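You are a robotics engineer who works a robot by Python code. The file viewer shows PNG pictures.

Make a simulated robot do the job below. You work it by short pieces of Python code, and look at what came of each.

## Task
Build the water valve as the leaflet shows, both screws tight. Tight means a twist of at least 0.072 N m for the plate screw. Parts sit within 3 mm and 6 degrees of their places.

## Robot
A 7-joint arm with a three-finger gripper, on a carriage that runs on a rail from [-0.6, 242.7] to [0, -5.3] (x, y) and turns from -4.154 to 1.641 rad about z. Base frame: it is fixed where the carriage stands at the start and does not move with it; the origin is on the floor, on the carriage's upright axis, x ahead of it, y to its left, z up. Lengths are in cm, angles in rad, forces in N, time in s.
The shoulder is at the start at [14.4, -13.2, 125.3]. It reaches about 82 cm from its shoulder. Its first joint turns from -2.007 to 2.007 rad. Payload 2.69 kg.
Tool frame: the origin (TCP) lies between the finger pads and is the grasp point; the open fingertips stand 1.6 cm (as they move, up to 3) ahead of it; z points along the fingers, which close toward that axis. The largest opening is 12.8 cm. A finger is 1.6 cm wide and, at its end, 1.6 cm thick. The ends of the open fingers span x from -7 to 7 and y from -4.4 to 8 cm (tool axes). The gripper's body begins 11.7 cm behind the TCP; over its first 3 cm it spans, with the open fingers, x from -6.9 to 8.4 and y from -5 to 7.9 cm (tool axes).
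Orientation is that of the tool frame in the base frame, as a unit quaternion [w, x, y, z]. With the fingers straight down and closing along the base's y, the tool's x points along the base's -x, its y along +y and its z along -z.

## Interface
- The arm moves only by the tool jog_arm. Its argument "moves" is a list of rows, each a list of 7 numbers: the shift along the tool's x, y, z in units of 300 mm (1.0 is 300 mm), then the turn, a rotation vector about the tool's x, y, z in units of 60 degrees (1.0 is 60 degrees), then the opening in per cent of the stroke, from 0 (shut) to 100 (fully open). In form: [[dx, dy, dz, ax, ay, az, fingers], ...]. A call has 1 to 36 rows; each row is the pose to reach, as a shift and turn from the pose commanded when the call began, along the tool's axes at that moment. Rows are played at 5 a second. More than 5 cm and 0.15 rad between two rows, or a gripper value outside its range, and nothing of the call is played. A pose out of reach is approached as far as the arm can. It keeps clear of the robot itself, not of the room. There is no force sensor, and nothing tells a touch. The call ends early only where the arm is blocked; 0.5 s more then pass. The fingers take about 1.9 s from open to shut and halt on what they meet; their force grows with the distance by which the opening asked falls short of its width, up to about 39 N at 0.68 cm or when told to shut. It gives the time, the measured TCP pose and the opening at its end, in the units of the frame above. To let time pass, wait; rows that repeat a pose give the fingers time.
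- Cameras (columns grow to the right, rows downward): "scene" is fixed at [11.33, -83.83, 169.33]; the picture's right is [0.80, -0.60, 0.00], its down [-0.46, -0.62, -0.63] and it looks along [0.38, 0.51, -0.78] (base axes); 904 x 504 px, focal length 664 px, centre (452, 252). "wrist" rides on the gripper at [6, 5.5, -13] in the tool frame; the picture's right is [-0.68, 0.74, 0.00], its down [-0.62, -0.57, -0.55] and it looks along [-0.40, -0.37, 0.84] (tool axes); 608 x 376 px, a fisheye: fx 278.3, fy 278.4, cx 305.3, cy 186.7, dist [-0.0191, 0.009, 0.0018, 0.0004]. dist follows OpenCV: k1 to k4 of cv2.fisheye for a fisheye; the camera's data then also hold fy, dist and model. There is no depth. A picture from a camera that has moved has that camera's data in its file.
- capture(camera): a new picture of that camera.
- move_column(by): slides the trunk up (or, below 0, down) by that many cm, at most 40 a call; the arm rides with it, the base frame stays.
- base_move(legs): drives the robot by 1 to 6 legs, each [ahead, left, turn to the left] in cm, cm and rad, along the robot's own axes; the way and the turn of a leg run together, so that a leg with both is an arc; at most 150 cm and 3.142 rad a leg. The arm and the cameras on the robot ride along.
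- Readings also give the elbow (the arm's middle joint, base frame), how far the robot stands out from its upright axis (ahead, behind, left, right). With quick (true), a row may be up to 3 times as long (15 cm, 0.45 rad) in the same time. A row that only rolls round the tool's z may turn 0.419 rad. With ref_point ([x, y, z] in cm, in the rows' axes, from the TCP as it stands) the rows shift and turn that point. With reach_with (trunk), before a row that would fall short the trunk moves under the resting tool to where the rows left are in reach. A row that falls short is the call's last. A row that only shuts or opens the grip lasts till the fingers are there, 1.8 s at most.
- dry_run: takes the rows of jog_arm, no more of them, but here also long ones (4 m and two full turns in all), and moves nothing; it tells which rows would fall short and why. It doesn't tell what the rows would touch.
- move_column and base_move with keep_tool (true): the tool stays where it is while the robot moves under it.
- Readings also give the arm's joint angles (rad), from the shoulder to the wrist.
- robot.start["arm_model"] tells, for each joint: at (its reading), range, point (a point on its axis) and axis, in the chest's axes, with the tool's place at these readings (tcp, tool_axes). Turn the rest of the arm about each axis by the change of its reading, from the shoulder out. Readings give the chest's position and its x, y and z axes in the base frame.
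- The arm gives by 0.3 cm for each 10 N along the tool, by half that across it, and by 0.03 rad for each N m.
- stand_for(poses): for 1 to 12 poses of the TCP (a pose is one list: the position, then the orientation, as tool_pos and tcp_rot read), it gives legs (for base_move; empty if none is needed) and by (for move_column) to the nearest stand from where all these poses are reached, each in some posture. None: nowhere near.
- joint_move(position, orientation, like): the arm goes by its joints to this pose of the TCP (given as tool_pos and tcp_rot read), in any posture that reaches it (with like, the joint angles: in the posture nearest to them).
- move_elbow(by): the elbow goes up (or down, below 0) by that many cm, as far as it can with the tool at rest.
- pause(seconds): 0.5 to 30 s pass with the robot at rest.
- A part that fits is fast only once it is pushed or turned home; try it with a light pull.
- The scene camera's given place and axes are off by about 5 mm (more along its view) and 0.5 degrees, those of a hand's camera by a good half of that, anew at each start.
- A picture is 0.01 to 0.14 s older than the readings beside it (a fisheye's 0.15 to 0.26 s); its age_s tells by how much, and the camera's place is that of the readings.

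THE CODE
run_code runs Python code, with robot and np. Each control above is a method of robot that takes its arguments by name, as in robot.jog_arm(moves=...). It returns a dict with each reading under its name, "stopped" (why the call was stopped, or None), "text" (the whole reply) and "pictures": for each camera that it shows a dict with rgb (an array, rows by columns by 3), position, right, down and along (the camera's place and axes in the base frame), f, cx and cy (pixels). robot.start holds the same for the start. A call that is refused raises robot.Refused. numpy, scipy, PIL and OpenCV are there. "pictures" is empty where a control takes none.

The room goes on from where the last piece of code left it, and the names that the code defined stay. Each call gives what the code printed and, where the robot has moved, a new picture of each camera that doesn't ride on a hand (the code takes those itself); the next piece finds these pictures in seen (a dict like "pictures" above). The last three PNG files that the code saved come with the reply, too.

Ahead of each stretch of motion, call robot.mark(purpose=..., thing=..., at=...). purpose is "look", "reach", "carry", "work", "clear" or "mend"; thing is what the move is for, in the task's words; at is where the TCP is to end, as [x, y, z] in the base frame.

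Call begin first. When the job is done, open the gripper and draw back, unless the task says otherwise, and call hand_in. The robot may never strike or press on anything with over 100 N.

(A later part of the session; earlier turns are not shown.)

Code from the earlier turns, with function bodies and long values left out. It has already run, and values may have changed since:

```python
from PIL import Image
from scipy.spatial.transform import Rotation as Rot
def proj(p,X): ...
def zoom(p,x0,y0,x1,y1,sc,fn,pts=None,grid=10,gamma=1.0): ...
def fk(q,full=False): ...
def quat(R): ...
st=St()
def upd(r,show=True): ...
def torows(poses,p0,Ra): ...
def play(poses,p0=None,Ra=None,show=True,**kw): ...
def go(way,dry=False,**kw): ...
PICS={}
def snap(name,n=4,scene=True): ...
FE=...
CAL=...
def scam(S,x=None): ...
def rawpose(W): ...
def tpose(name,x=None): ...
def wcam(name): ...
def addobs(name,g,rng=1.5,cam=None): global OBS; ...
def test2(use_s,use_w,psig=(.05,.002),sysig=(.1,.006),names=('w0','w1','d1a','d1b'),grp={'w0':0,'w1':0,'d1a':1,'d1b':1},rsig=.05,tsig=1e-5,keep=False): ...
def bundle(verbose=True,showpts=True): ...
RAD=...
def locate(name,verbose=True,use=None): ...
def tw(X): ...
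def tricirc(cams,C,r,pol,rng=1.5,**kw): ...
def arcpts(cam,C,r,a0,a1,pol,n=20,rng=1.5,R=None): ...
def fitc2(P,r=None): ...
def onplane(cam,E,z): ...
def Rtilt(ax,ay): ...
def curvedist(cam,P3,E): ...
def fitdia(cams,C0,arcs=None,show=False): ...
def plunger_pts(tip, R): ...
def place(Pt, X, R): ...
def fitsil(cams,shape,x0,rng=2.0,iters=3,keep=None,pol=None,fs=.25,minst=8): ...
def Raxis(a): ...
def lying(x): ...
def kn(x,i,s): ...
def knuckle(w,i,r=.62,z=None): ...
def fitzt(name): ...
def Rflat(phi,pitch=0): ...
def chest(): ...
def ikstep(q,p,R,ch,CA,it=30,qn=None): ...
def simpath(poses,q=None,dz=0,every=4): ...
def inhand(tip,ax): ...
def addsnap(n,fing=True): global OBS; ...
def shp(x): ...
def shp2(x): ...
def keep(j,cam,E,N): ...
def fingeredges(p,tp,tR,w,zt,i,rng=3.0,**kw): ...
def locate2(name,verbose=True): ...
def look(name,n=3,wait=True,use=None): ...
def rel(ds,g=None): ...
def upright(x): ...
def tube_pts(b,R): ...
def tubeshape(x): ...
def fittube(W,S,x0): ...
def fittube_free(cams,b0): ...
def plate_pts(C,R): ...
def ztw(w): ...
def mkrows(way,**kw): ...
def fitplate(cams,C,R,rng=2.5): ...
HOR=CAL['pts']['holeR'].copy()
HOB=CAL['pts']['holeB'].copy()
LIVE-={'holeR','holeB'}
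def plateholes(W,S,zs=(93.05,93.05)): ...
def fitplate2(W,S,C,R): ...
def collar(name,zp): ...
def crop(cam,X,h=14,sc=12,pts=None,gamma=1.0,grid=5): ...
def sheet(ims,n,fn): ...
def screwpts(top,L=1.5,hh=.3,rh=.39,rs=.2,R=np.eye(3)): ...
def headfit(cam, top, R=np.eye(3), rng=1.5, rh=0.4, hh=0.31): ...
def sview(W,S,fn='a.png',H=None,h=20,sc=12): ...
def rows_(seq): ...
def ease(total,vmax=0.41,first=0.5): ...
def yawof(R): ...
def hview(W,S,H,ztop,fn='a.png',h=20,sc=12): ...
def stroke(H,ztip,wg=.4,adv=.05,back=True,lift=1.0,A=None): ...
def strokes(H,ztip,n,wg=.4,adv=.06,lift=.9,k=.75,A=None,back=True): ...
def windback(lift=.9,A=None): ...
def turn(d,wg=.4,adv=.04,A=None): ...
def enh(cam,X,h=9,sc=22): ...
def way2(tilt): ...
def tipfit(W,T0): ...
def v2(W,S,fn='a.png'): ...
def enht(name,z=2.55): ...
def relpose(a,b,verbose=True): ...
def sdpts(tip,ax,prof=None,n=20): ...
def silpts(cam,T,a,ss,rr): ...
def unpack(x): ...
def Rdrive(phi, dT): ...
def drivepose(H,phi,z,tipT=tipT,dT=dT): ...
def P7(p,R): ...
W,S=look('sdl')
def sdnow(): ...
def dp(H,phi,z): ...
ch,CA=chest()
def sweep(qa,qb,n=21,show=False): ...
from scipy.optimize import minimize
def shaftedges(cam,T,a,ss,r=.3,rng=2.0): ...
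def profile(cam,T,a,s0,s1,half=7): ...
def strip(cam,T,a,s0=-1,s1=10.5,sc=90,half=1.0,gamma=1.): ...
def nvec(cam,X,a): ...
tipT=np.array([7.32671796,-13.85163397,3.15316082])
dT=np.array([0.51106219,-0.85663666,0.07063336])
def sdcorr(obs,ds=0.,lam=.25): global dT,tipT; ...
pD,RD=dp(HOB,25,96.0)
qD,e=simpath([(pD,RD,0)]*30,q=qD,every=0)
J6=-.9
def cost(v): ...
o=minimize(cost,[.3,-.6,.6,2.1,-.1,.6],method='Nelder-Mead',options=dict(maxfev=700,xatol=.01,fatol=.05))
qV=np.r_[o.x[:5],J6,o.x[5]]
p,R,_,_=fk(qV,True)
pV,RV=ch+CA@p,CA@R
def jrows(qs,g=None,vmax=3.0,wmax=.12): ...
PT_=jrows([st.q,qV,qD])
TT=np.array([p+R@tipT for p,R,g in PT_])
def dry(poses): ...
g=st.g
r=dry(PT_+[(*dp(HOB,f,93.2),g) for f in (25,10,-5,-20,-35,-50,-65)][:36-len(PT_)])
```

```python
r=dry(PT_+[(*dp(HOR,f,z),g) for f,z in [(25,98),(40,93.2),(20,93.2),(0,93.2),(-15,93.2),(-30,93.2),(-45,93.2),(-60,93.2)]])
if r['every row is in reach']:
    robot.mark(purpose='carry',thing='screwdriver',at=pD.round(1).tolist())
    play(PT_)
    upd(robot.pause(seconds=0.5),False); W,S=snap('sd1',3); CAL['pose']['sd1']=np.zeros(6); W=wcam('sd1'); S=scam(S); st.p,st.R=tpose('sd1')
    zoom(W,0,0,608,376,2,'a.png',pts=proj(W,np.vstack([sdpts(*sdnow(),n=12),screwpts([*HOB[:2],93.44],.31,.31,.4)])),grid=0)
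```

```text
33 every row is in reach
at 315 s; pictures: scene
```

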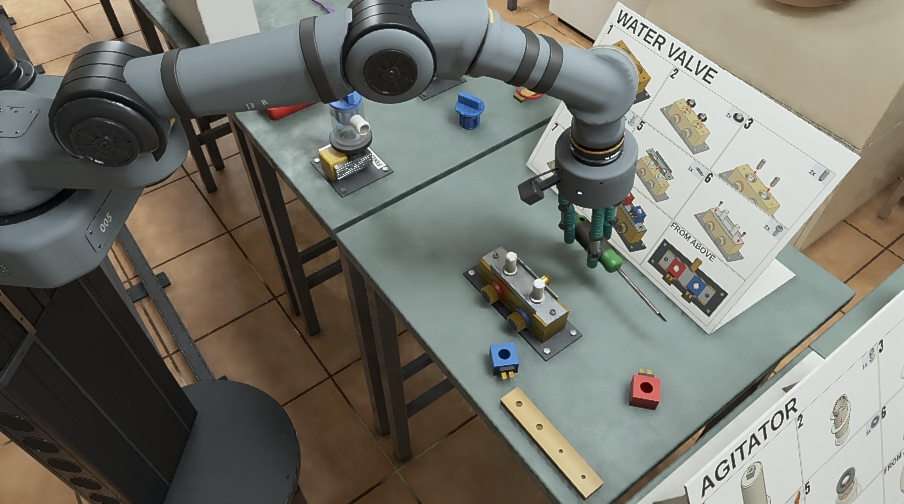

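```python
robot.mark(purpose='carry',thing='screwdriver',at=pD.round(1).tolist())
play(PT_)
upd(robot.pause(seconds=0.5),False); W,S=snap('sd1',3); CAL['pose']['sd1']=np.zeros(6); W=wcam('sd1'); S=scam(S); st.p,st.R=tpose('sd1')
zoom(W,0,0,608,376,2,'a.png',pts=proj(W,np.vstack([sdpts(*sdnow(),n=12),screwpts([*HOB[:2],93.44],.31,.31,.4)])),grid=0)
```

```text
t 320.4 p [50.83, -50.86, 111.68] rot [0.505, 0.217, 0.697, 0.46] w 4.65 q [0.958, -0.686, 1.257, 1.278, -0.979, -1.744, 2.183] chest [0.06, -4.96, 125.21] stop None
at 321 s; pictures: scene, a.png
```

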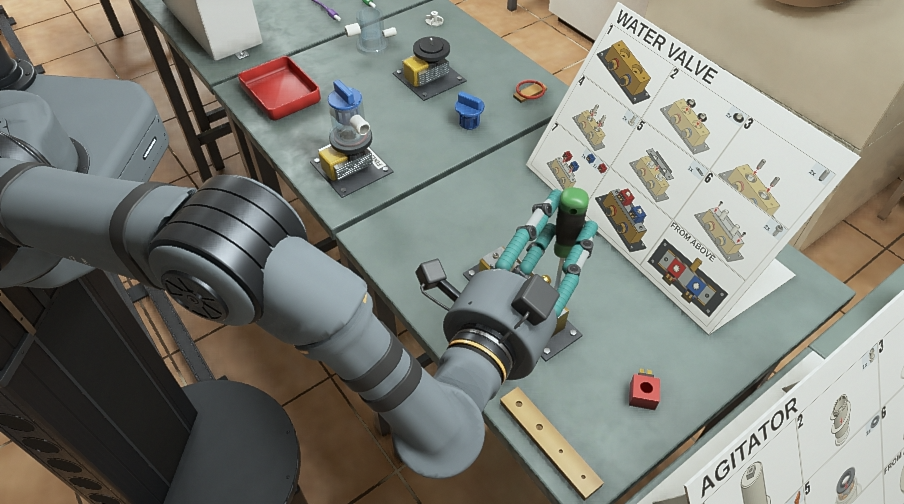

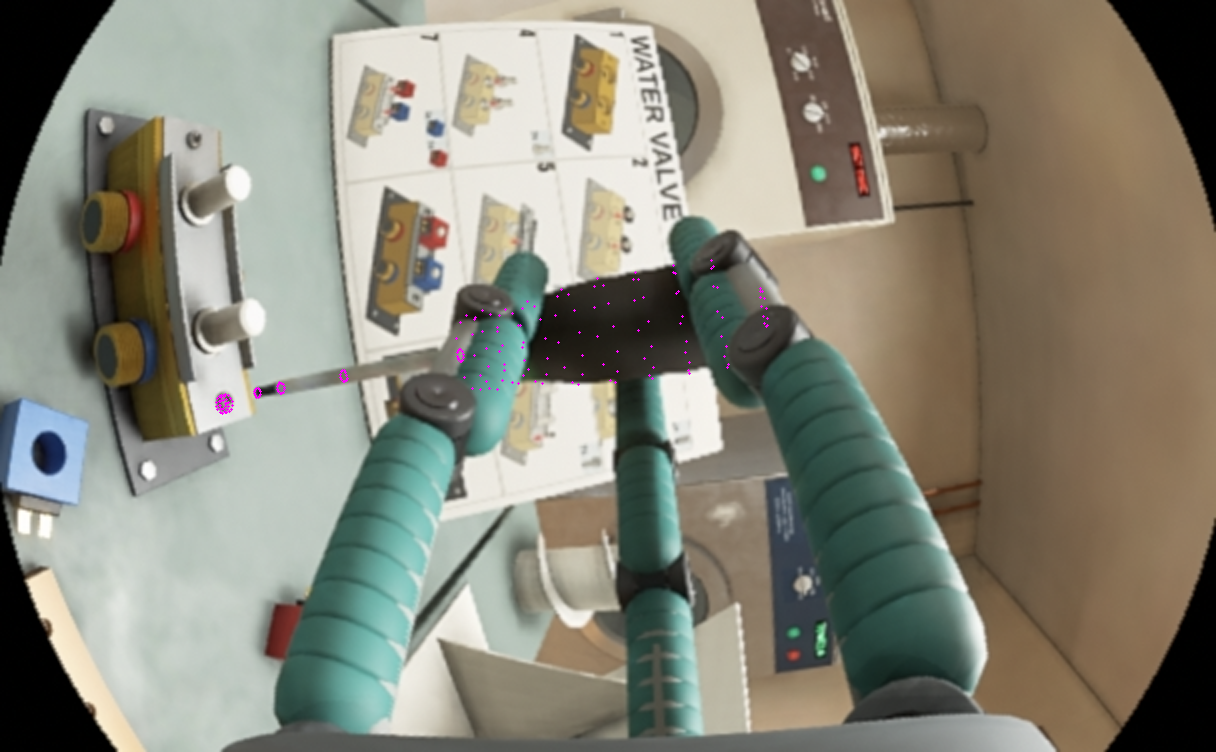

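```python
print(CAL['pts'].keys(), FE, RAD)
locate('sd1'); st.p,st.R=locate2('sd1'); W=wcam('sd1'); T,a=sdnow(); print(T,a)
zoom(S,520,180,620,340,6,'b.png',pts=proj(S,sdpts(T,a,n=30)),gamma=.8)
sheet([strip(W,T,a),strip(S,T,a)],1,'a.png')
zoom(W,30,40,150,260,5,'c.png',pts=proj(W,np.vstack([screwpts([*HOB[:2],93.44],.31,.31,.4),screwpts([*HOR[:2],93.44],.31,.31,.4)]+[CAL['pts'][k] for k in LIVE])))
```

```text
dict_keys(['holeR', 'holeB', 'seatR', 'seatB', 'bolt1', 'bolt2', 'bolt3', 'bolt4', 'blue', 'red', 'd2hub', 'd1hub', 'd2', 'd1', 'w1', 'w2', 'w3', 'w4', 'tube2', 'hubR']) {'holeR': ([53.13, -38.17, 92.0], 0.22, [1, 1, 1]), 'holeB': ([53.18, -50.72, 92.0], 0.22, [1, 1, 1]), 'seatR': ([53.19, -41.4, 91.0], 0.42, [1, 1, 1]), 'seatB': ([53.14, -47.54, 91.0], 0.42, [1, 1, 1]), 'bolt1': ([50.58, -35.84, 87.8], 0.4, [-1, -1, -1]), 'bolt2': ([50.57, -53.12, 87.8], 0.4, [-1, -1, -1]), 'bolt3': ([55.8, -35.84, 87.8], 0.4, [-1, -1, -1]), 'bolt4': ([55.8, -53.12, 87.8], 0.4, [-1, -1, -1]), 'blue': ([44.67, -50.73, 89.65], 0.8, [1, 1, 1]), 'red': ([56.69, -65.95, 89.5], 0.8, [1, 1, 1]), 'd2hub': ([61.48, -36.81, 88.1], 0.7, [-1, -1, -1]), 'd1hub': ([41.55, -43.0, 88.1], 0.7, [-1, -1, -1]), 'd2': ([61.55, -36.85, 87.1], 1.5, [1, 1, 1]), 'd1': ([41.6, -43.0, 87.1], 1.5, [1, 1, 1]), 'w1': ([42, -57.25, 88.3], 0.45, [1, 1, 1]), 'w2': ([42, -61.3, 88.3], 0.45, [1, 1, 1]), 'w3': ([42, -65.3, 88.3], 0.27, [1, 1, 1]), 'w4': ([42.08, -69.4, 88.3], 0.27, [1, 1, 1]), 'tube2': ([48.73, -30.41, 90.8], 0.72, [-1, -1, -1]), 'hubR': (array([ 53.17497391, -41.58376877,  93.25588261]), 0.75, [-1, -1, -1]), 'ps1': (array([ 49.90641582, -22.48668955,  88.12      ]), 1, None), 'pb1': (array([ 53.04795755, -23.13085631,  88.12      ]), 1, None), 'pb2': (array([ 58.93216819, -24.33837949,  88.12      ]),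 1, None), 'ps2': (array([ 62.08100161, -24.9808737 ,  88.12      ]), 1, None)} {'d1': 1.62, 'd2': 1.62, 'seatR': 0.475, 'seatB': 0.475, 'holeR': 0.24, 'holeB': 0.24, 'd1hub': 0.74, 'd2hub': 0.74, 'w1': 0.4, 'w2': 0.4, 'w3': 0.27, 'w4': 0.27, 'bolt1': 0.425, 'bolt2': 0.425, 'bolt3': 0.425, 'bolt4': 0.425, 'blue': 0.8, 'red': 0.78, 'tube2': 0.76, 'hubR': 0.75, 'ps1': 0.29, 'pb1': 1.09, 'pb2': 1.09, 'ps2': 0.29}
sd1 est [ 50.867 -50.93  111.651] axis [ 0.9056  0.4184 -0.0698] corr [-0.0242 -0.0467 -0.0193 -0.0023  0.0009 -0.0014] {'bolt1': 0.03, 'bolt2': 0.14, 'bolt4': 0.17}
sd1 est2 [ 50.88  -50.969 111.635] corr [-0.0104 -0.0864 -0.0355 -0.0008  0.001  -0.0007] [19, 18, 41] cost 11.2
[ 53.05290958 -50.76531678  95.77322591] [0.00244766 0.0049049  0.99998498]
at 321 s; pictures: b.png, a.png, c.png
```

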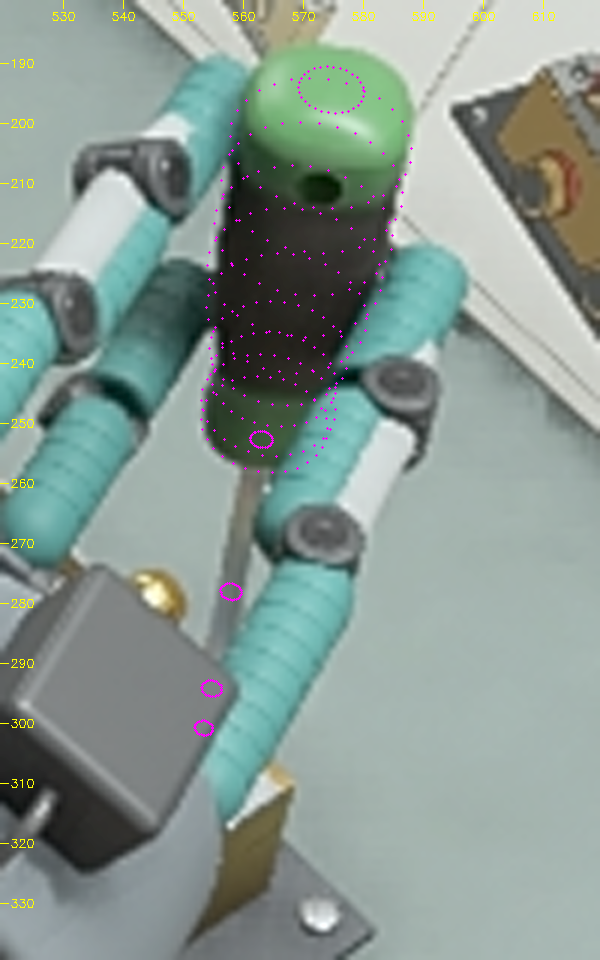

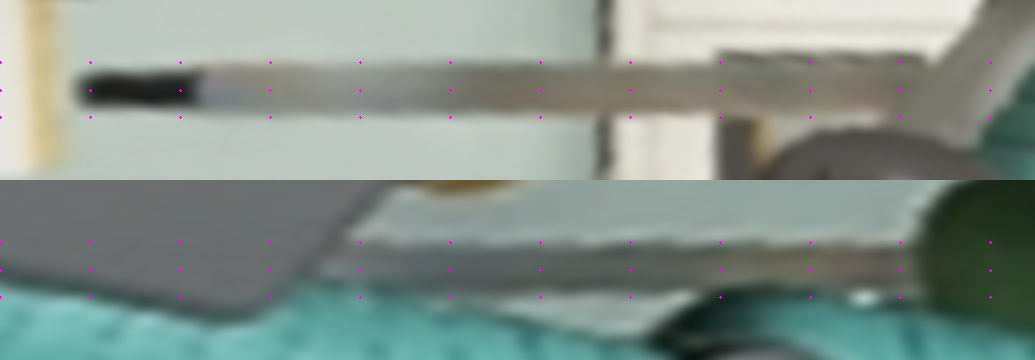

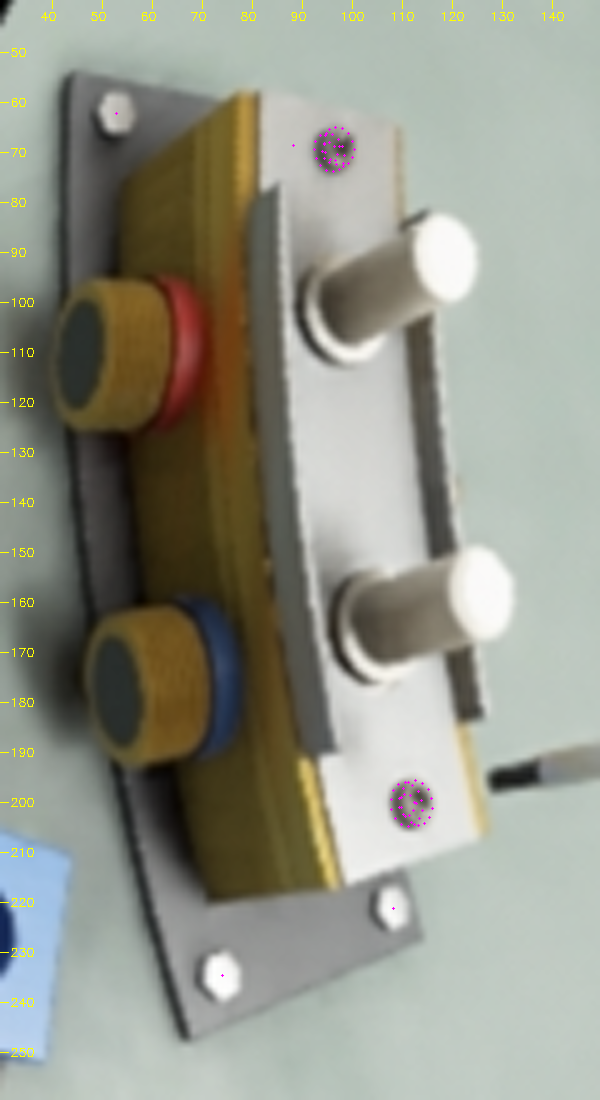

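```python
sdcorr([(W,0.0,0.),(S,.03,-.009)],.04)
ZH=93.44
def aim(H,phi,z): return dp(H,phi,z)
p,R=aim(HOB,25,ZH+.45)
robot.mark(purpose='reach',thing='screw',at=p.round(1).tolist())
go([(p,R,None)],vmax=1.0)
def sdview(name,H,fn='a.png'):
    W,S=look(name); T,a=sdnow(); print('tip',T.round(3),'off',(T-[H[0],H[1],ZH]).round(3),'axis',a.round(3))
    pts=np.vstack([screwpts([H[0],H[1],ZH],.31,.31,.42),sdpts(T,a,[(0,.18),(1.45,.28)],12)]); X=[H[0],H[1],ZH+.4]
    sheet([crop(W,X,14,16,pts=pts),crop(S,X,14,16,pts=pts),crop(W,X,14,16,gamma=.8),crop(S,X,14,16,gamma=.8)],2,fn)
    return W,S
W,S=sdview('sd2',HOB)
```

```text
[  7.31  -13.848   3.18 ] [ 0.499  -0.8634  0.0744]
t 322.1 p [51.17, -51.18, 109.81] rot [0.502, 0.218, 0.698, 0.461] w 4.65 q [0.934, -0.651, 1.314, 1.225, -0.986, -1.747, 2.187] chest [0.08, -4.99, 125.21] stop None
sd2 est2 [ 51.005 -51.303 109.75 ] corr [-0.0052 -0.0698 -0.1407 -0.0008  0.003  -0.0025] [22, 18, 46] cost 15.1
   feats {'blue': 0.27, 'bolt1': 0.14, 'bolt2': 0.15, 'bolt4': 0.16, 'w1': 0.07} axis [ 0.9042  0.4205 -0.0744] w 4.65
tip [ 53.085 -51.014  93.91 ] off [-0.042 -0.12   0.47 ] axis [-0.     0.001  1.   ]
at 323 s; pictures: scene, a.png
```

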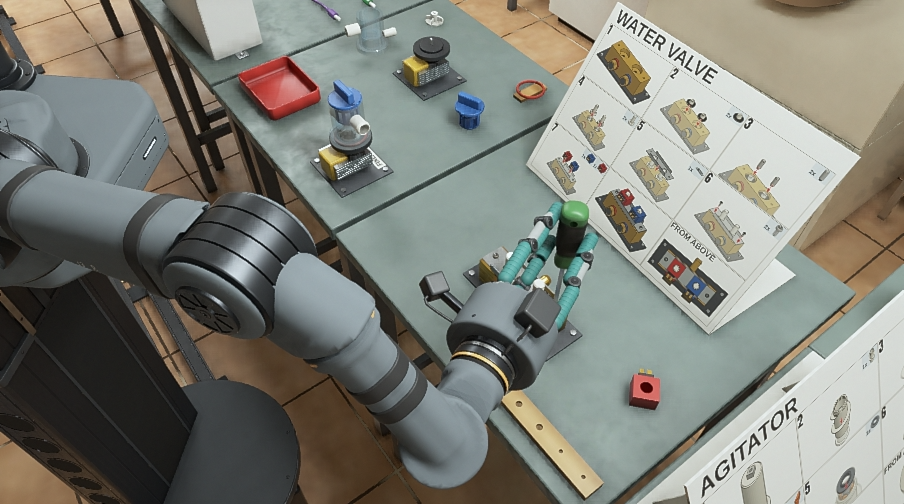

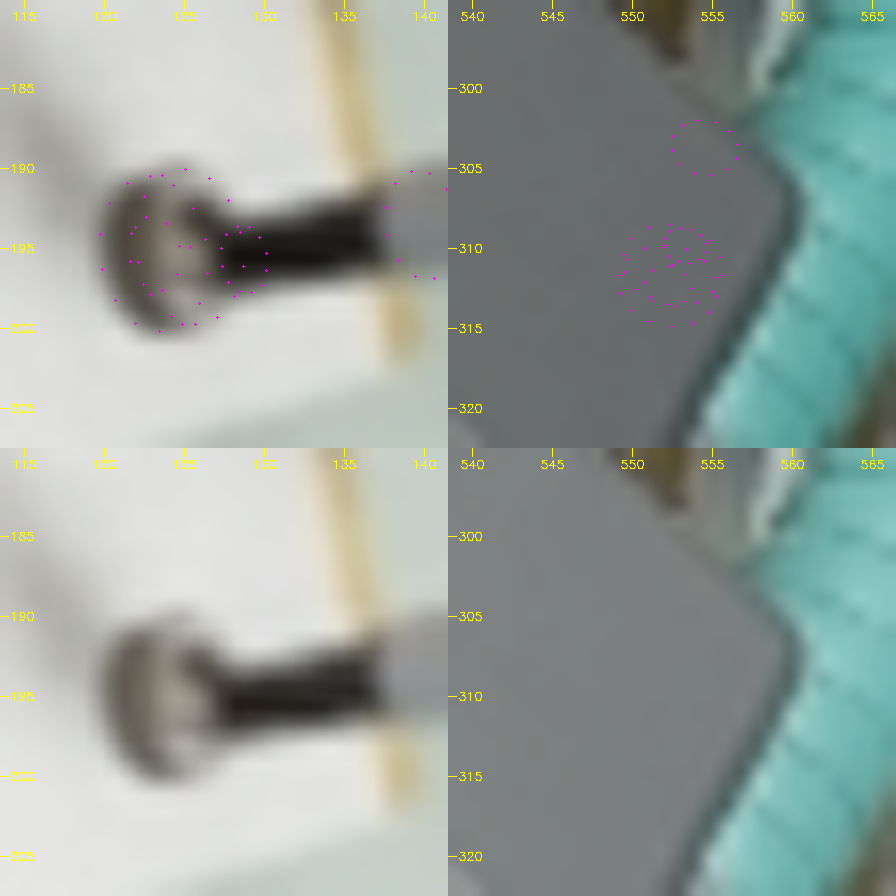

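```python
robot.mark(purpose='reach',thing='screw',at=(st.p+[.04,.1,-.7]).round(1).tolist())
rel([[.04,.1,-.1],[.04,.1,-.3],[.04,.1,-.5],[.04,.1,-.7]])
W,S=sdview('sd3',HOB)
```

```text
t 323.4 p [51.18, -51.17, 109.31] rot [0.502, 0.218, 0.698, 0.462] w 4.65 q [0.929, -0.648, 1.326, 1.218, -0.984, -1.749, 2.182] chest [0.07, -4.98, 125.21] stop None
sd3 est2 [ 51.057 -51.203 109.327] corr [-0.0689 -0.0105 -0.0458 -0.      0.0016 -0.0017] [16, 16, 45] cost 10.2
   feats {'blue': 0.14, 'bolt1': 0.08, 'bolt2': 0.11, 'bolt4': 0.21, 'w1': 0.06} axis [ 0.9046  0.4203 -0.0712] w 4.65
tip [ 53.193 -50.915  93.494] off [ 0.065 -0.021  0.054] axis [-0.004  0.001  1.   ]
at 324 s; pictures: scene, a.png
```

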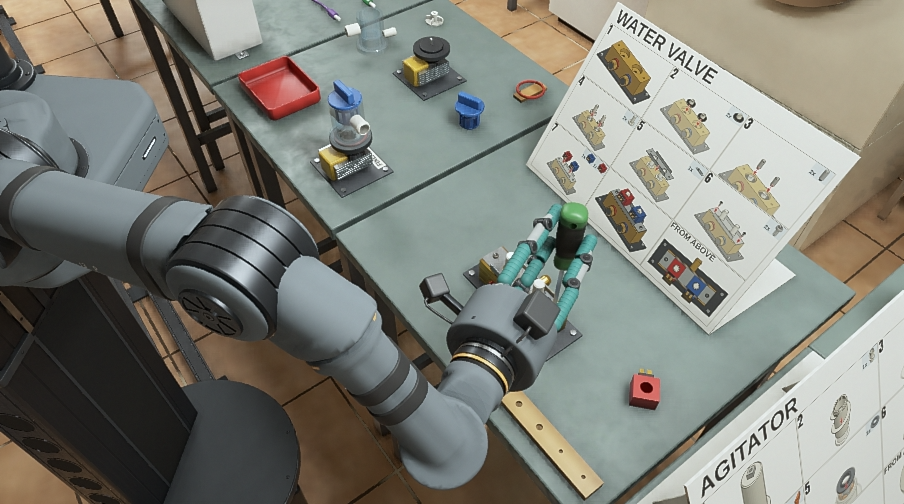

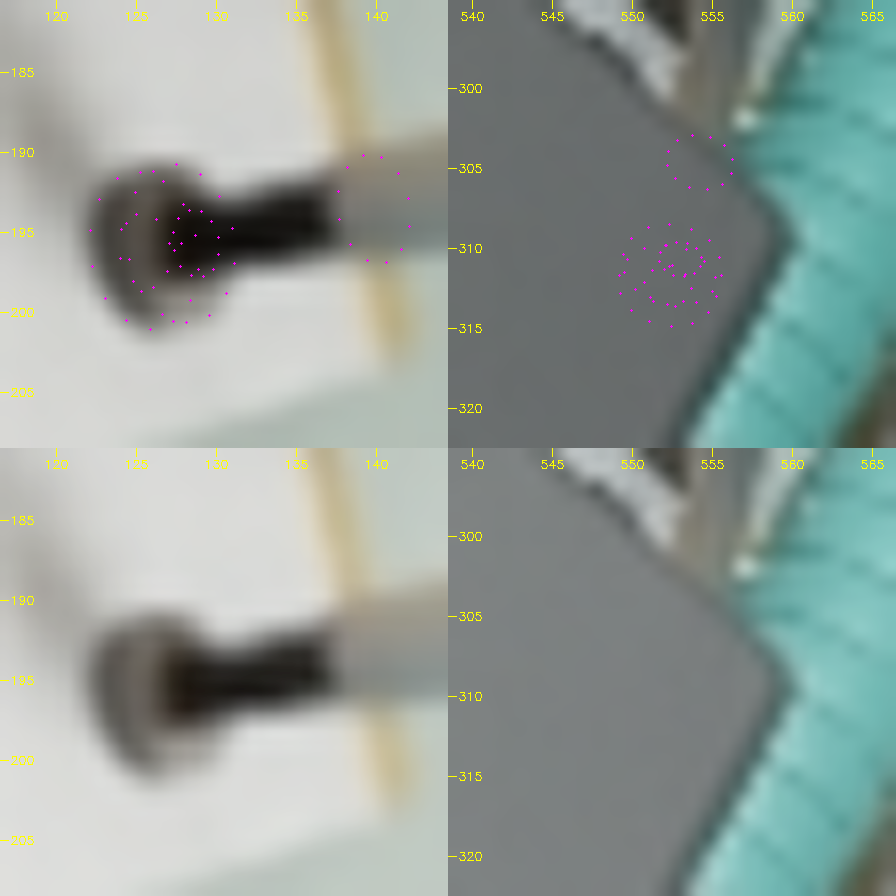

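```python
def swing(deg,dz=0.,dxy=(0,0),step=5.):
    T=tw(tipT); n=int(np.ceil(abs(deg)/step))+1; v=np.ones(n); v[0]=v[-1]=.5; ss=np.cumsum(v)/v.sum(); poses=[]
    for s in ss:
        R=Rot.from_euler('z',-deg*s,degrees=True).as_matrix()@st.R
        poses.append((place(tipT,T+np.array([dxy[0],dxy[1],dz])*s,R),R,st.g))
    return play(poses)
robot.mark(purpose='work',thing='screw',at=dp(HOB,-10,ZH)[0].round(1).tolist())
swing(35,dxy=(-.03,0))
W,S=sdview('sd4',HOB)
zoom(S,500,180,620,340,5,'b.png',pts=proj(S,sdpts(*sdnow(),n=12)),gamma=.8)
```

```text
t 326.1 p [51.26, -49.77, 109.34] rot [0.619, 0.416, 0.601, 0.285] w 4.65 q [1.121, -1.152, 1.117, 1.983, 0.002, -1.766, 1.606] chest [-0.12, -5.07, 124.91] stop None
sd4 est2 [ 51.259 -49.87  109.314] corr [ 0.0466 -0.0727 -0.0759  0.0002  0.0012 -0.0006] [23, 12, 49] cost 18.3
   feats {'blue': 0.13, 'bolt2': 0.26, 'bolt3': 0.05, 'w1': 0.13, 'w2': 0.17} axis [ 0.9825 -0.1717 -0.0719] w 4.65
tip [ 53.148 -50.953  93.484] off [ 0.021 -0.059  0.044] axis [-0.001  0.009  1.   ]
at 327 s; pictures: scene, a.png, b.png
```

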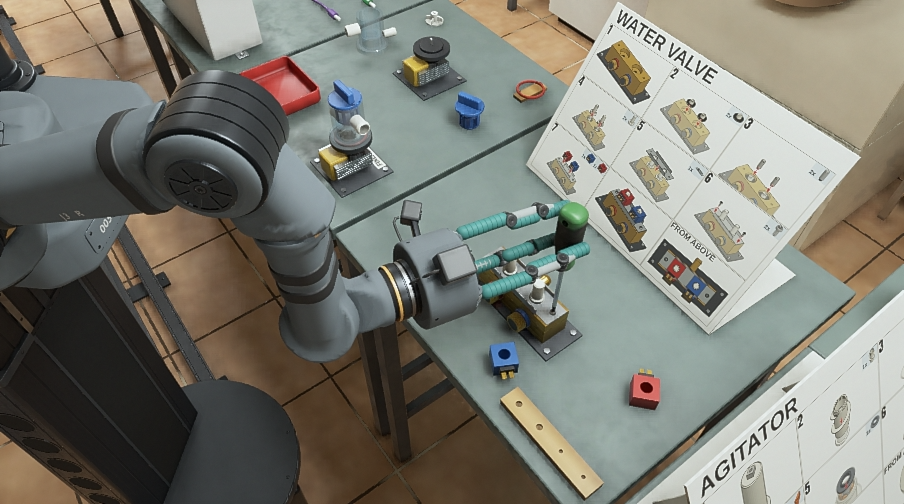

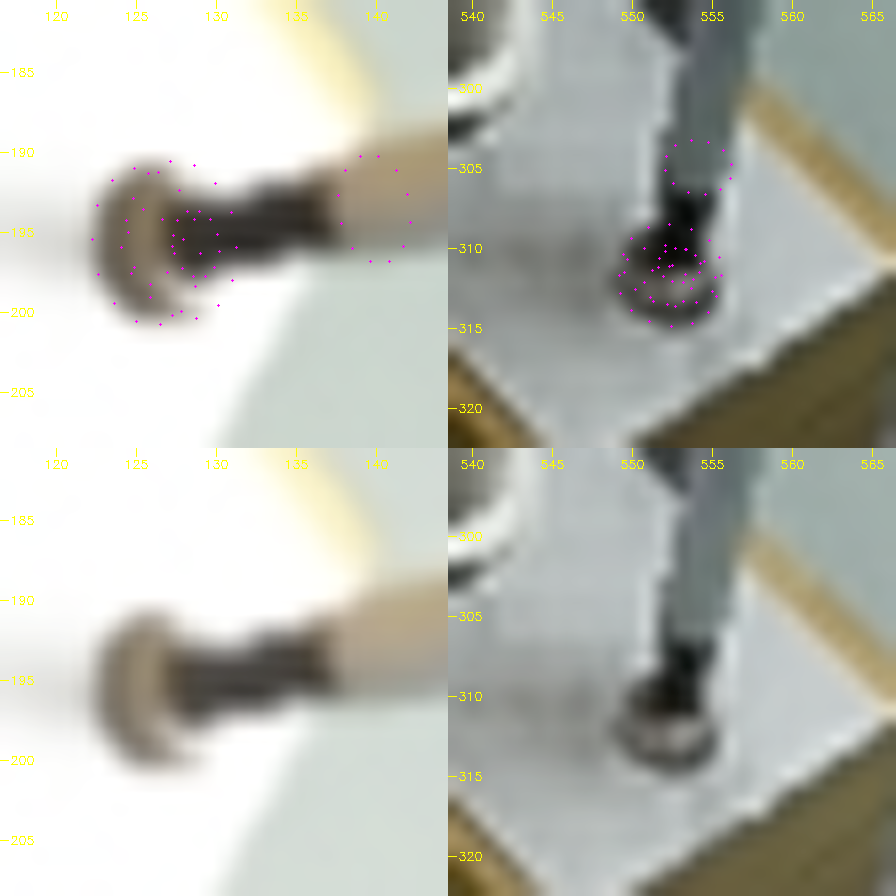

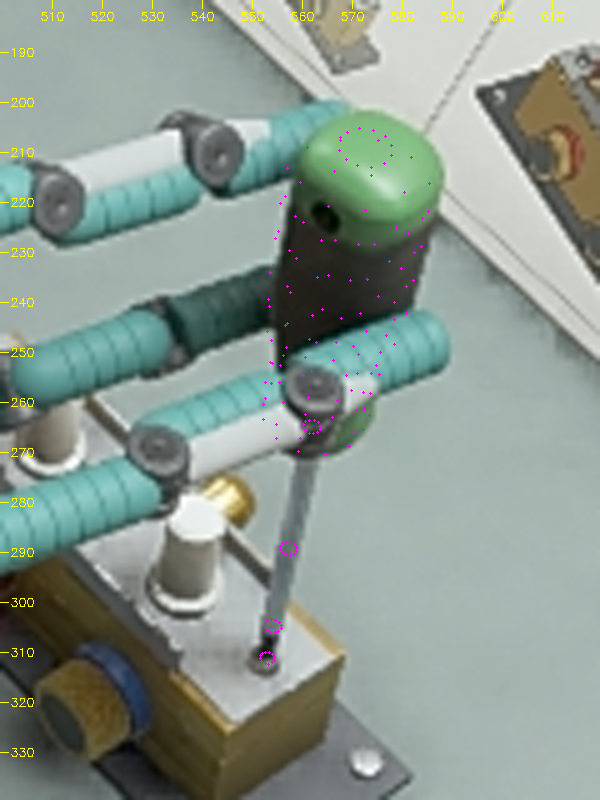

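```python
robot.mark(purpose='work',thing='screw',at=dp(HOB,-40,ZH)[0].round(1).tolist())
swing(30,dxy=(-.01,.04))
W,S=sdview('sd5',HOB)
zoom(S,500,180,620,340,5,'b.png',pts=proj(S,sdpts(*sdnow(),n=12)),gamma=.8)
```

```text
t 328.2 p [52.02, -49.09, 109.18] rot [0.671, 0.558, 0.473, 0.116] w 4.65 q [1.054, -1.578, 1.112, 2.044, 1.045, -1.829, 1.621] chest [-0.07, -5.06, 124.91] stop None
sd5 est2 [ 51.975 -49.075 109.241] corr [ 0.022   0.0303 -0.032   0.0002  0.0012 -0.0031] [38, 0, 45] cost 14.2
   feats {'blue': 0.03, 'bolt2': 0.19, 'red': 0.22} axis [ 0.7653 -0.6396 -0.0724] w 4.65
tip [ 53.083 -50.929  93.408] off [-0.044 -0.035 -0.032] axis [0.003 0.007 1.   ]
at 329 s; pictures: scene, a.png, b.png
```

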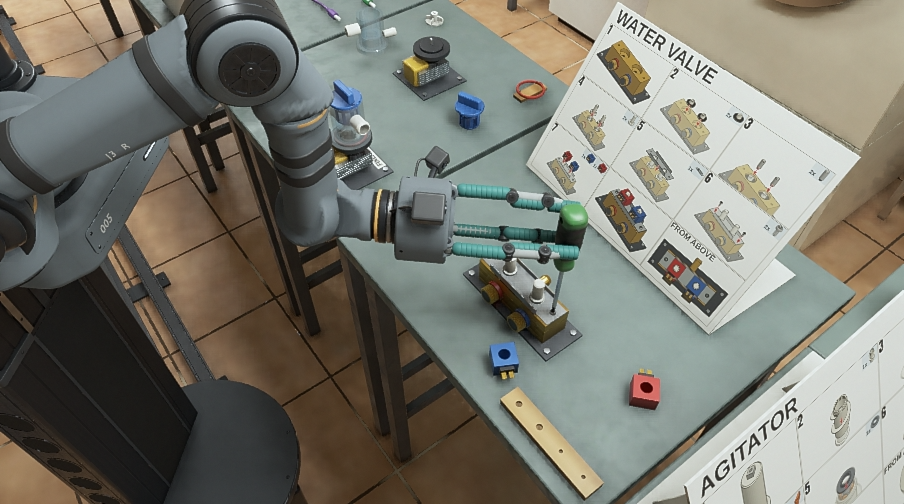

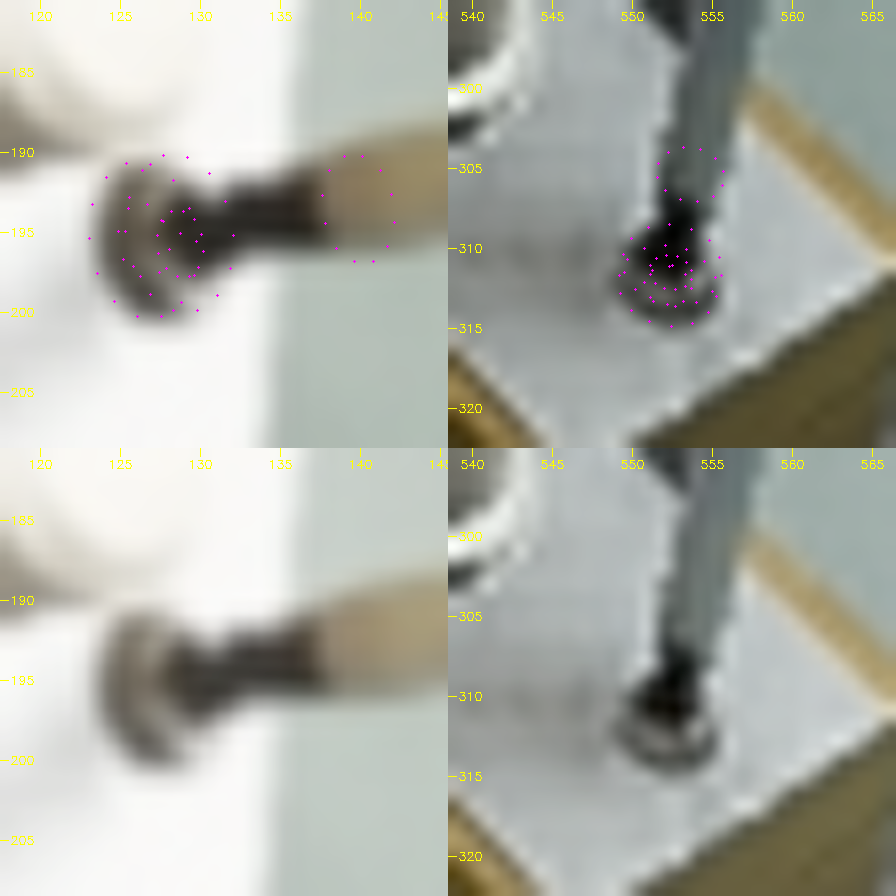

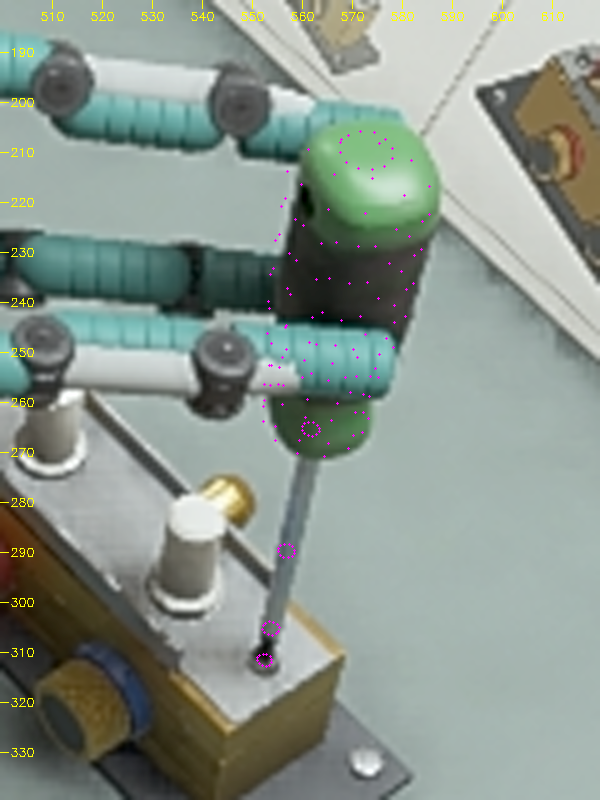

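```python
r=dry([(*dp(HOB,f,ZH-.1),st.g) for f in (-50,-60,-70,-80,-90,-100,-110)])
robot.mark(purpose='work',thing='screw',at=dp(HOB,-65,ZH)[0].round(1).tolist())
swing(25,dz=-.12,dxy=(.02,.02))
W,S=sdview('sd6',HOB)
sheet([zoom(scam(PICS[n][1]),535,190,605,325,6,None,gamma=.8) for n in ('sd4','sd5','sd6')],3,'b.png')
```

```text
7 every row is in reach
t 330.2 p [53.09, -48.76, 109.26] rot [0.682, 0.643, 0.347, -0.031] w 4.65 q [0.775, -1.557, 1.157, 1.784, 1.698, -1.71, 1.37] chest [-0.09, -5.09, 124.92] stop None
sd6 est2 [ 52.973 -48.735 109.246] corr [ 0.0438  0.0106 -0.0097  0.0007  0.001  -0.0026] [43, 0, 50] cost 13.3
   feats {'blue': 0.11, 'red': 0.11} axis [ 0.4304 -0.9    -0.0685] w 4.65
tip [ 53.162 -50.974  93.426] off [ 0.035 -0.08  -0.014] axis [0.009 0.011 1.   ]
at 331 s; pictures: scene, a.png, b.png
```

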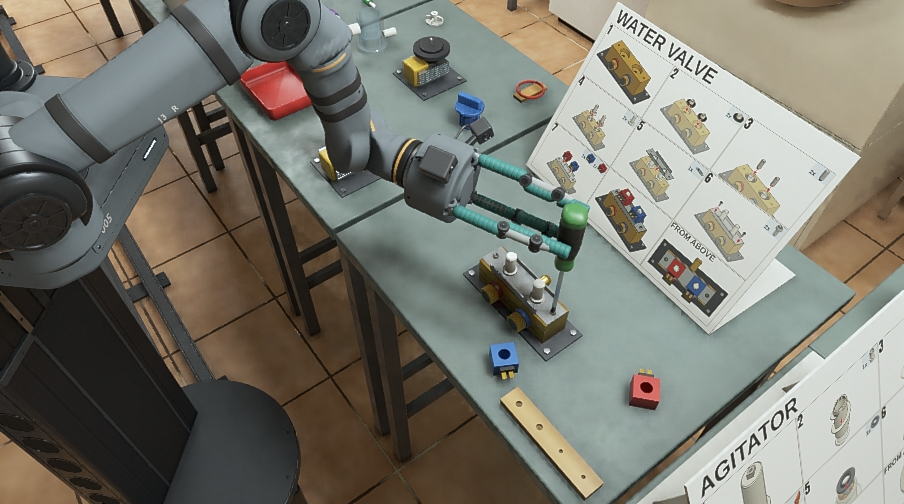

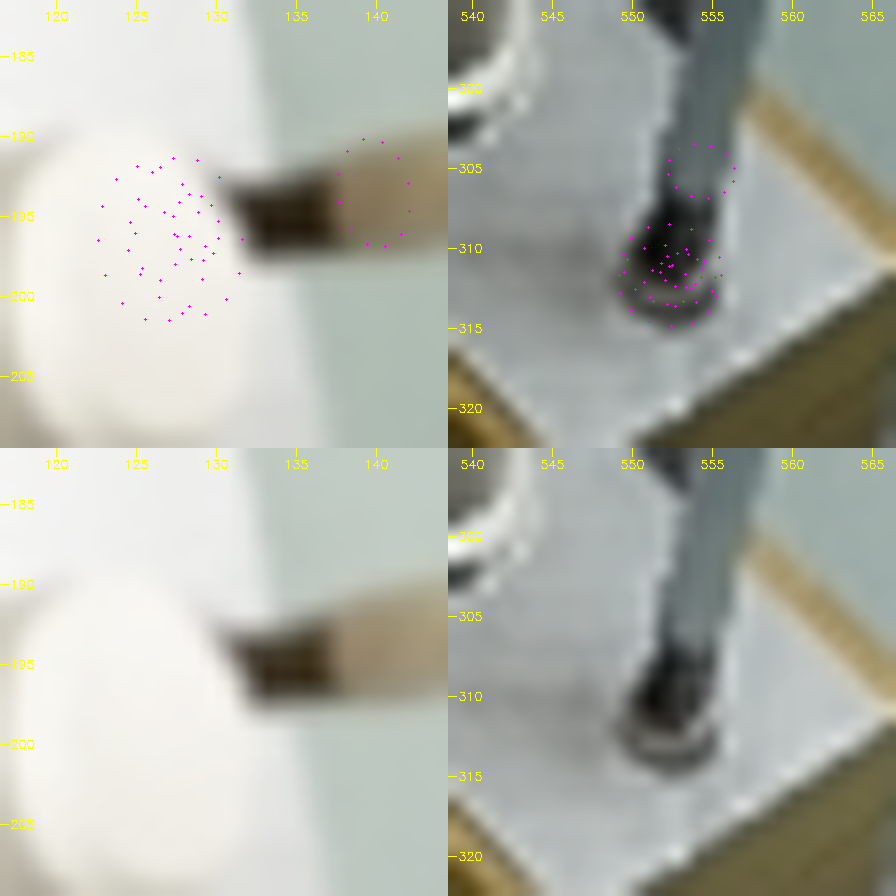

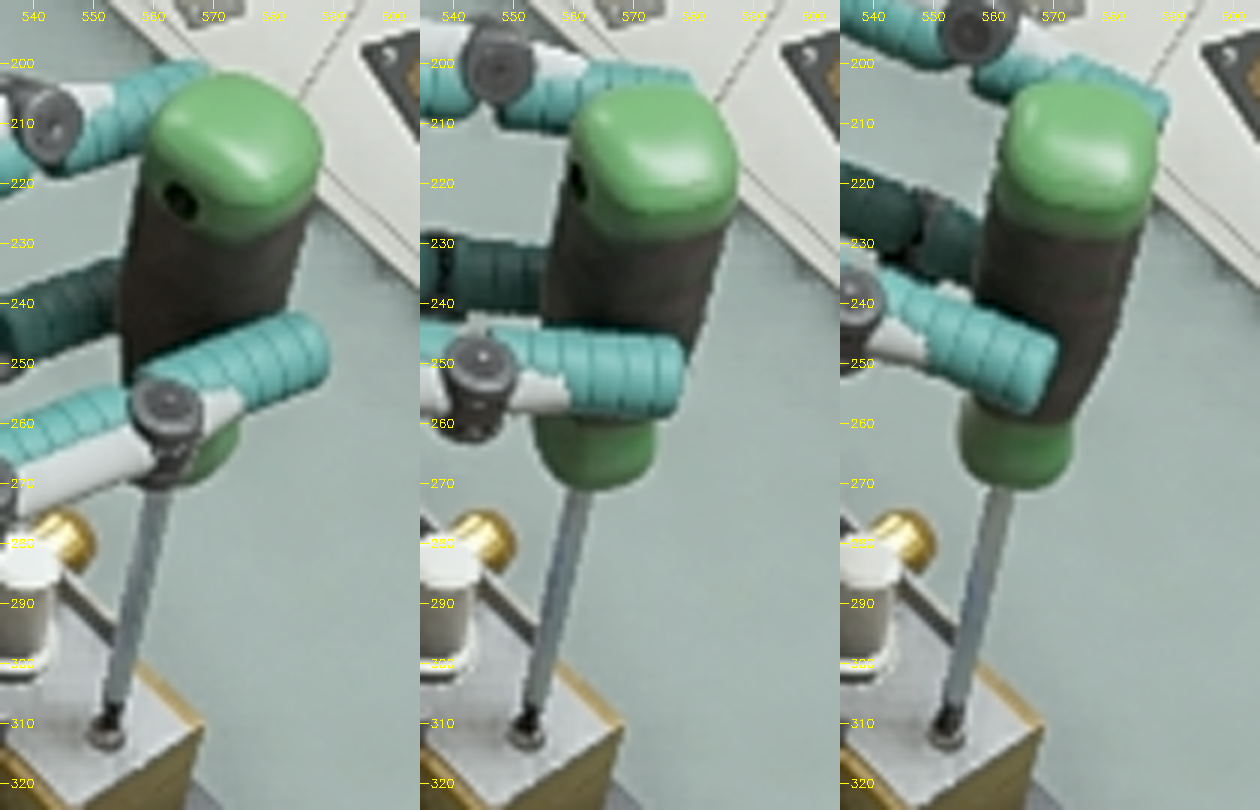

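```python
def azof(R): return np.degrees(np.arctan2(R[1,2],R[0,2]))
for n in ('sd2','sd3','sd4','sd5','sd6'): print(n,round(azof(rawpose(PICS[n][0])[1]),2),round(azof(tpose(n)[1]),2))
robot.mark(purpose='clear',thing='screw',at=(st.p+[0,0,1]).round(1).tolist())
rel([[0,0,.3],[0,0,.7],[0,0,1.0]])
W,S=sdview('sd7',HOB)
print(round(azof(rawpose(PICS['sd7'][0])[1]),2),round(azof(st.R),2))
Image.fromarray(W['rgb']).resize((1216,752)).save('c.png')
```

```text
sd2 25.08 24.94
sd3 25.01 24.92
sd4 -9.88 -9.91
sd5 -39.71 -39.89
sd6 -64.29 -64.44
t 331.6 p [53.04, -48.87, 109.37] rot [0.673, 0.652, 0.346, -0.03] w 4.65 q [0.773, -1.557, 1.129, 1.803, 1.695, -1.677, 1.353] chest [0.24, -5.3, 125.05] stop None
sd7 est2 [ 53.064 -48.95  109.36 ] corr [ 0.01   -0.0612 -0.0526  0.0003  0.0002 -0.0032] [47, 0, 48] cost 15.0
   feats {'blue': 0.16, 'red': 0.15} axis [ 0.4223 -0.9013 -0.097 ] w 4.65
tip [ 53.102 -50.753  93.484] off [-0.026  0.141  0.044] axis [ 0.017 -0.017  1.   ]
-64.71 -64.89
at 332 s; pictures: scene, a.png, c.png
```

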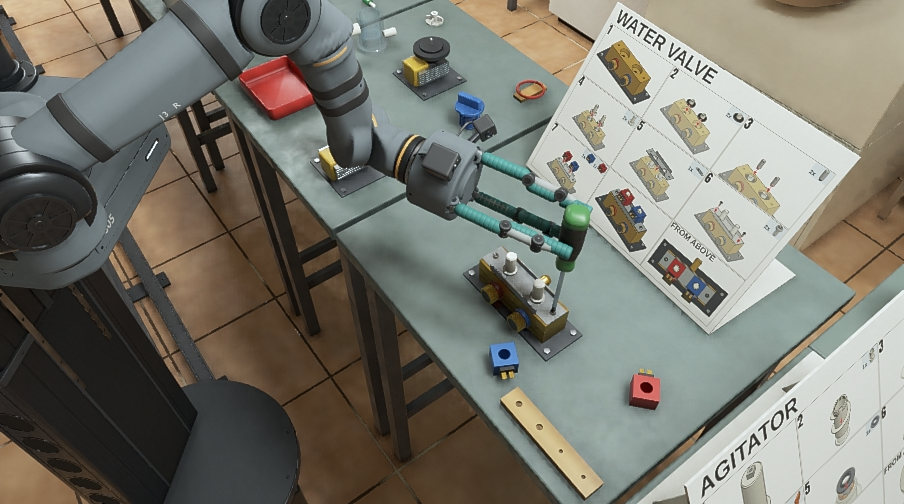

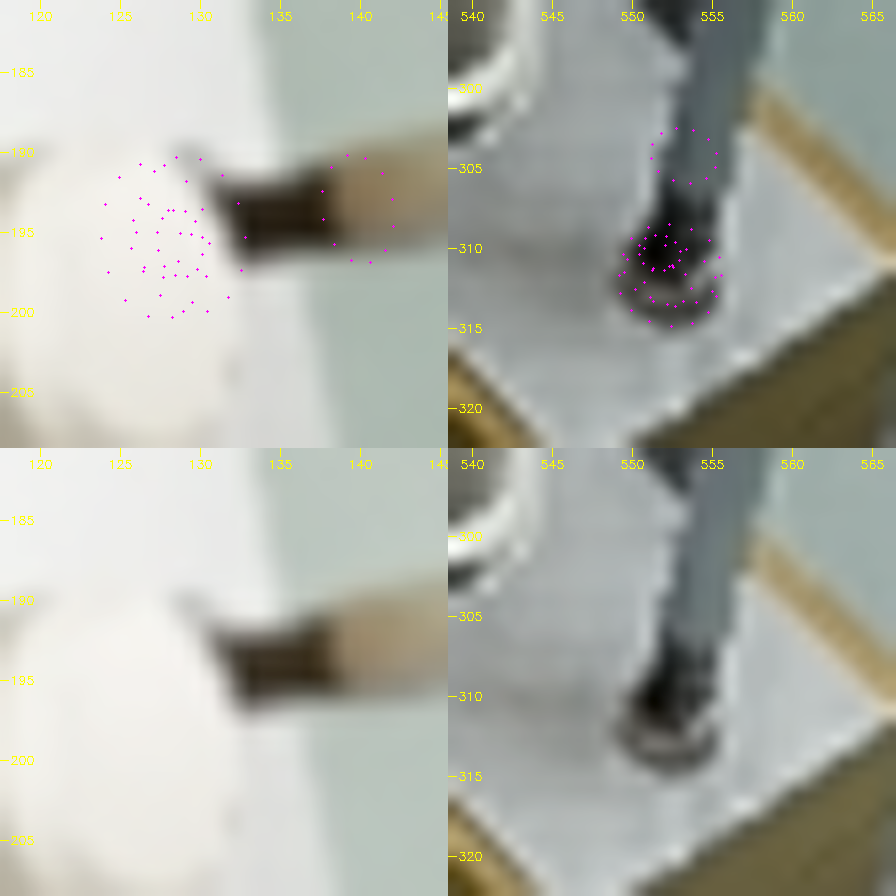

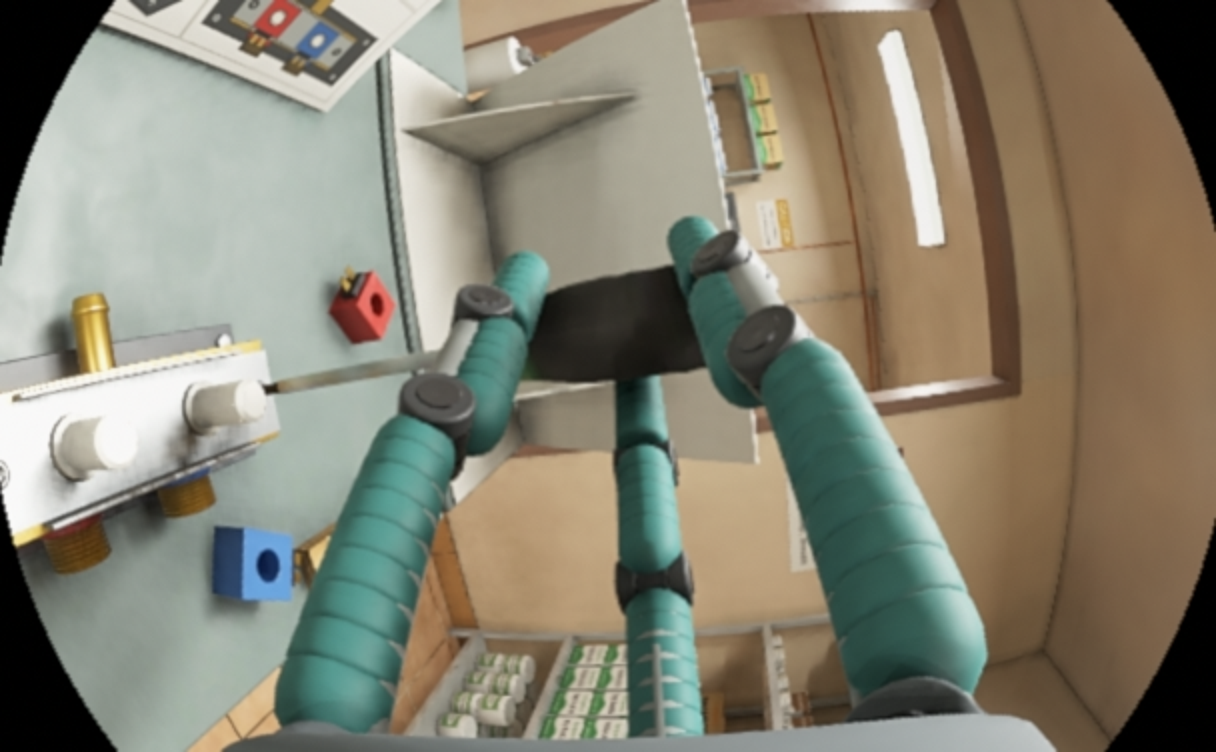

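```python
for a_,b_,dz in (('sd2','sd3',[.04,.1,-.7]),('sd6','sd7',[0,0,1.0])):
    qa,qb=PICS[a_][0]['q'],PICS[b_][0]['q']; ch,CA=chest(); p,R,_,_=fk(qa,True)
    qi,e=ikstep(qa,ch+CA@p+dz,CA@R,ch,CA); p2_,R2_,_,_=fk(qb,True)
    print(a_,b_,'ideal dq',(qi-qa).round(3),'real',(qb-qa).round(3),'fk move',(CA@(p2_-p)).round(2),Rot.from_matrix(CA@R2_@R.T@CA.T).as_rotvec().round(4))
print(st.r['text'])
sheet([strip(wcam(n),tpose(n)[0]+tpose(n)[1]@tipT,-tpose(n)[1]@dT) for n in ('sd2','sd3','sd5','sd6','sd7')],1,'a.png')
sheet([zoom(PICS[n][0],200,90,420,230,3,None,gamma=.6) for n in ('sd2','sd5','sd6','sd7')],2,'b.png')
```

```text
sd2 sd3 ideal dq [-0.004  0.003  0.019 -0.009  0.002 -0.    -0.01 ] real [-0.005  0.005  0.016 -0.009  0.005 -0.004 -0.007] fk move [ 0.06  0.04 -0.47] [ 0.0001 -0.0038 -0.0004]
sd6 sd7 ideal dq [ 0.003 -0.003 -0.032  0.018 -0.001  0.007 -0.017] real [-0.005  0.004 -0.035  0.019 -0.002  0.038 -0.026] fk move [-0.06  0.01  0.41] [ 0.0249  0.0045 -0.0069]
t: 332.1
tool_pos: [53.08, -48.88, 109.4]
tcp_rot: [0.671, 0.655, 0.346, -0.032]
gripper_width: 4.65
joint angles: [0.77, -1.553, 1.124, 1.803, 1.696, -1.672, 1.346]
elbow: [32.71, -23.84, 134.26]
trunk travel left (down, up): [-87.0, 12.0]
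robot x, y, heading: [0.17, -4.83, -0.752]
stands out: [72.8, 192.1, 204.9, 23.9]
chest position: [0.26, -5.31, 125.08]
chest axes: [[0.7331, -0.6801, -0.0026], [0.6801, 0.7331, 0.0002], [0.0018, -0.0019, 1.0]]
at 332 s; pictures: a.png, b.png
```

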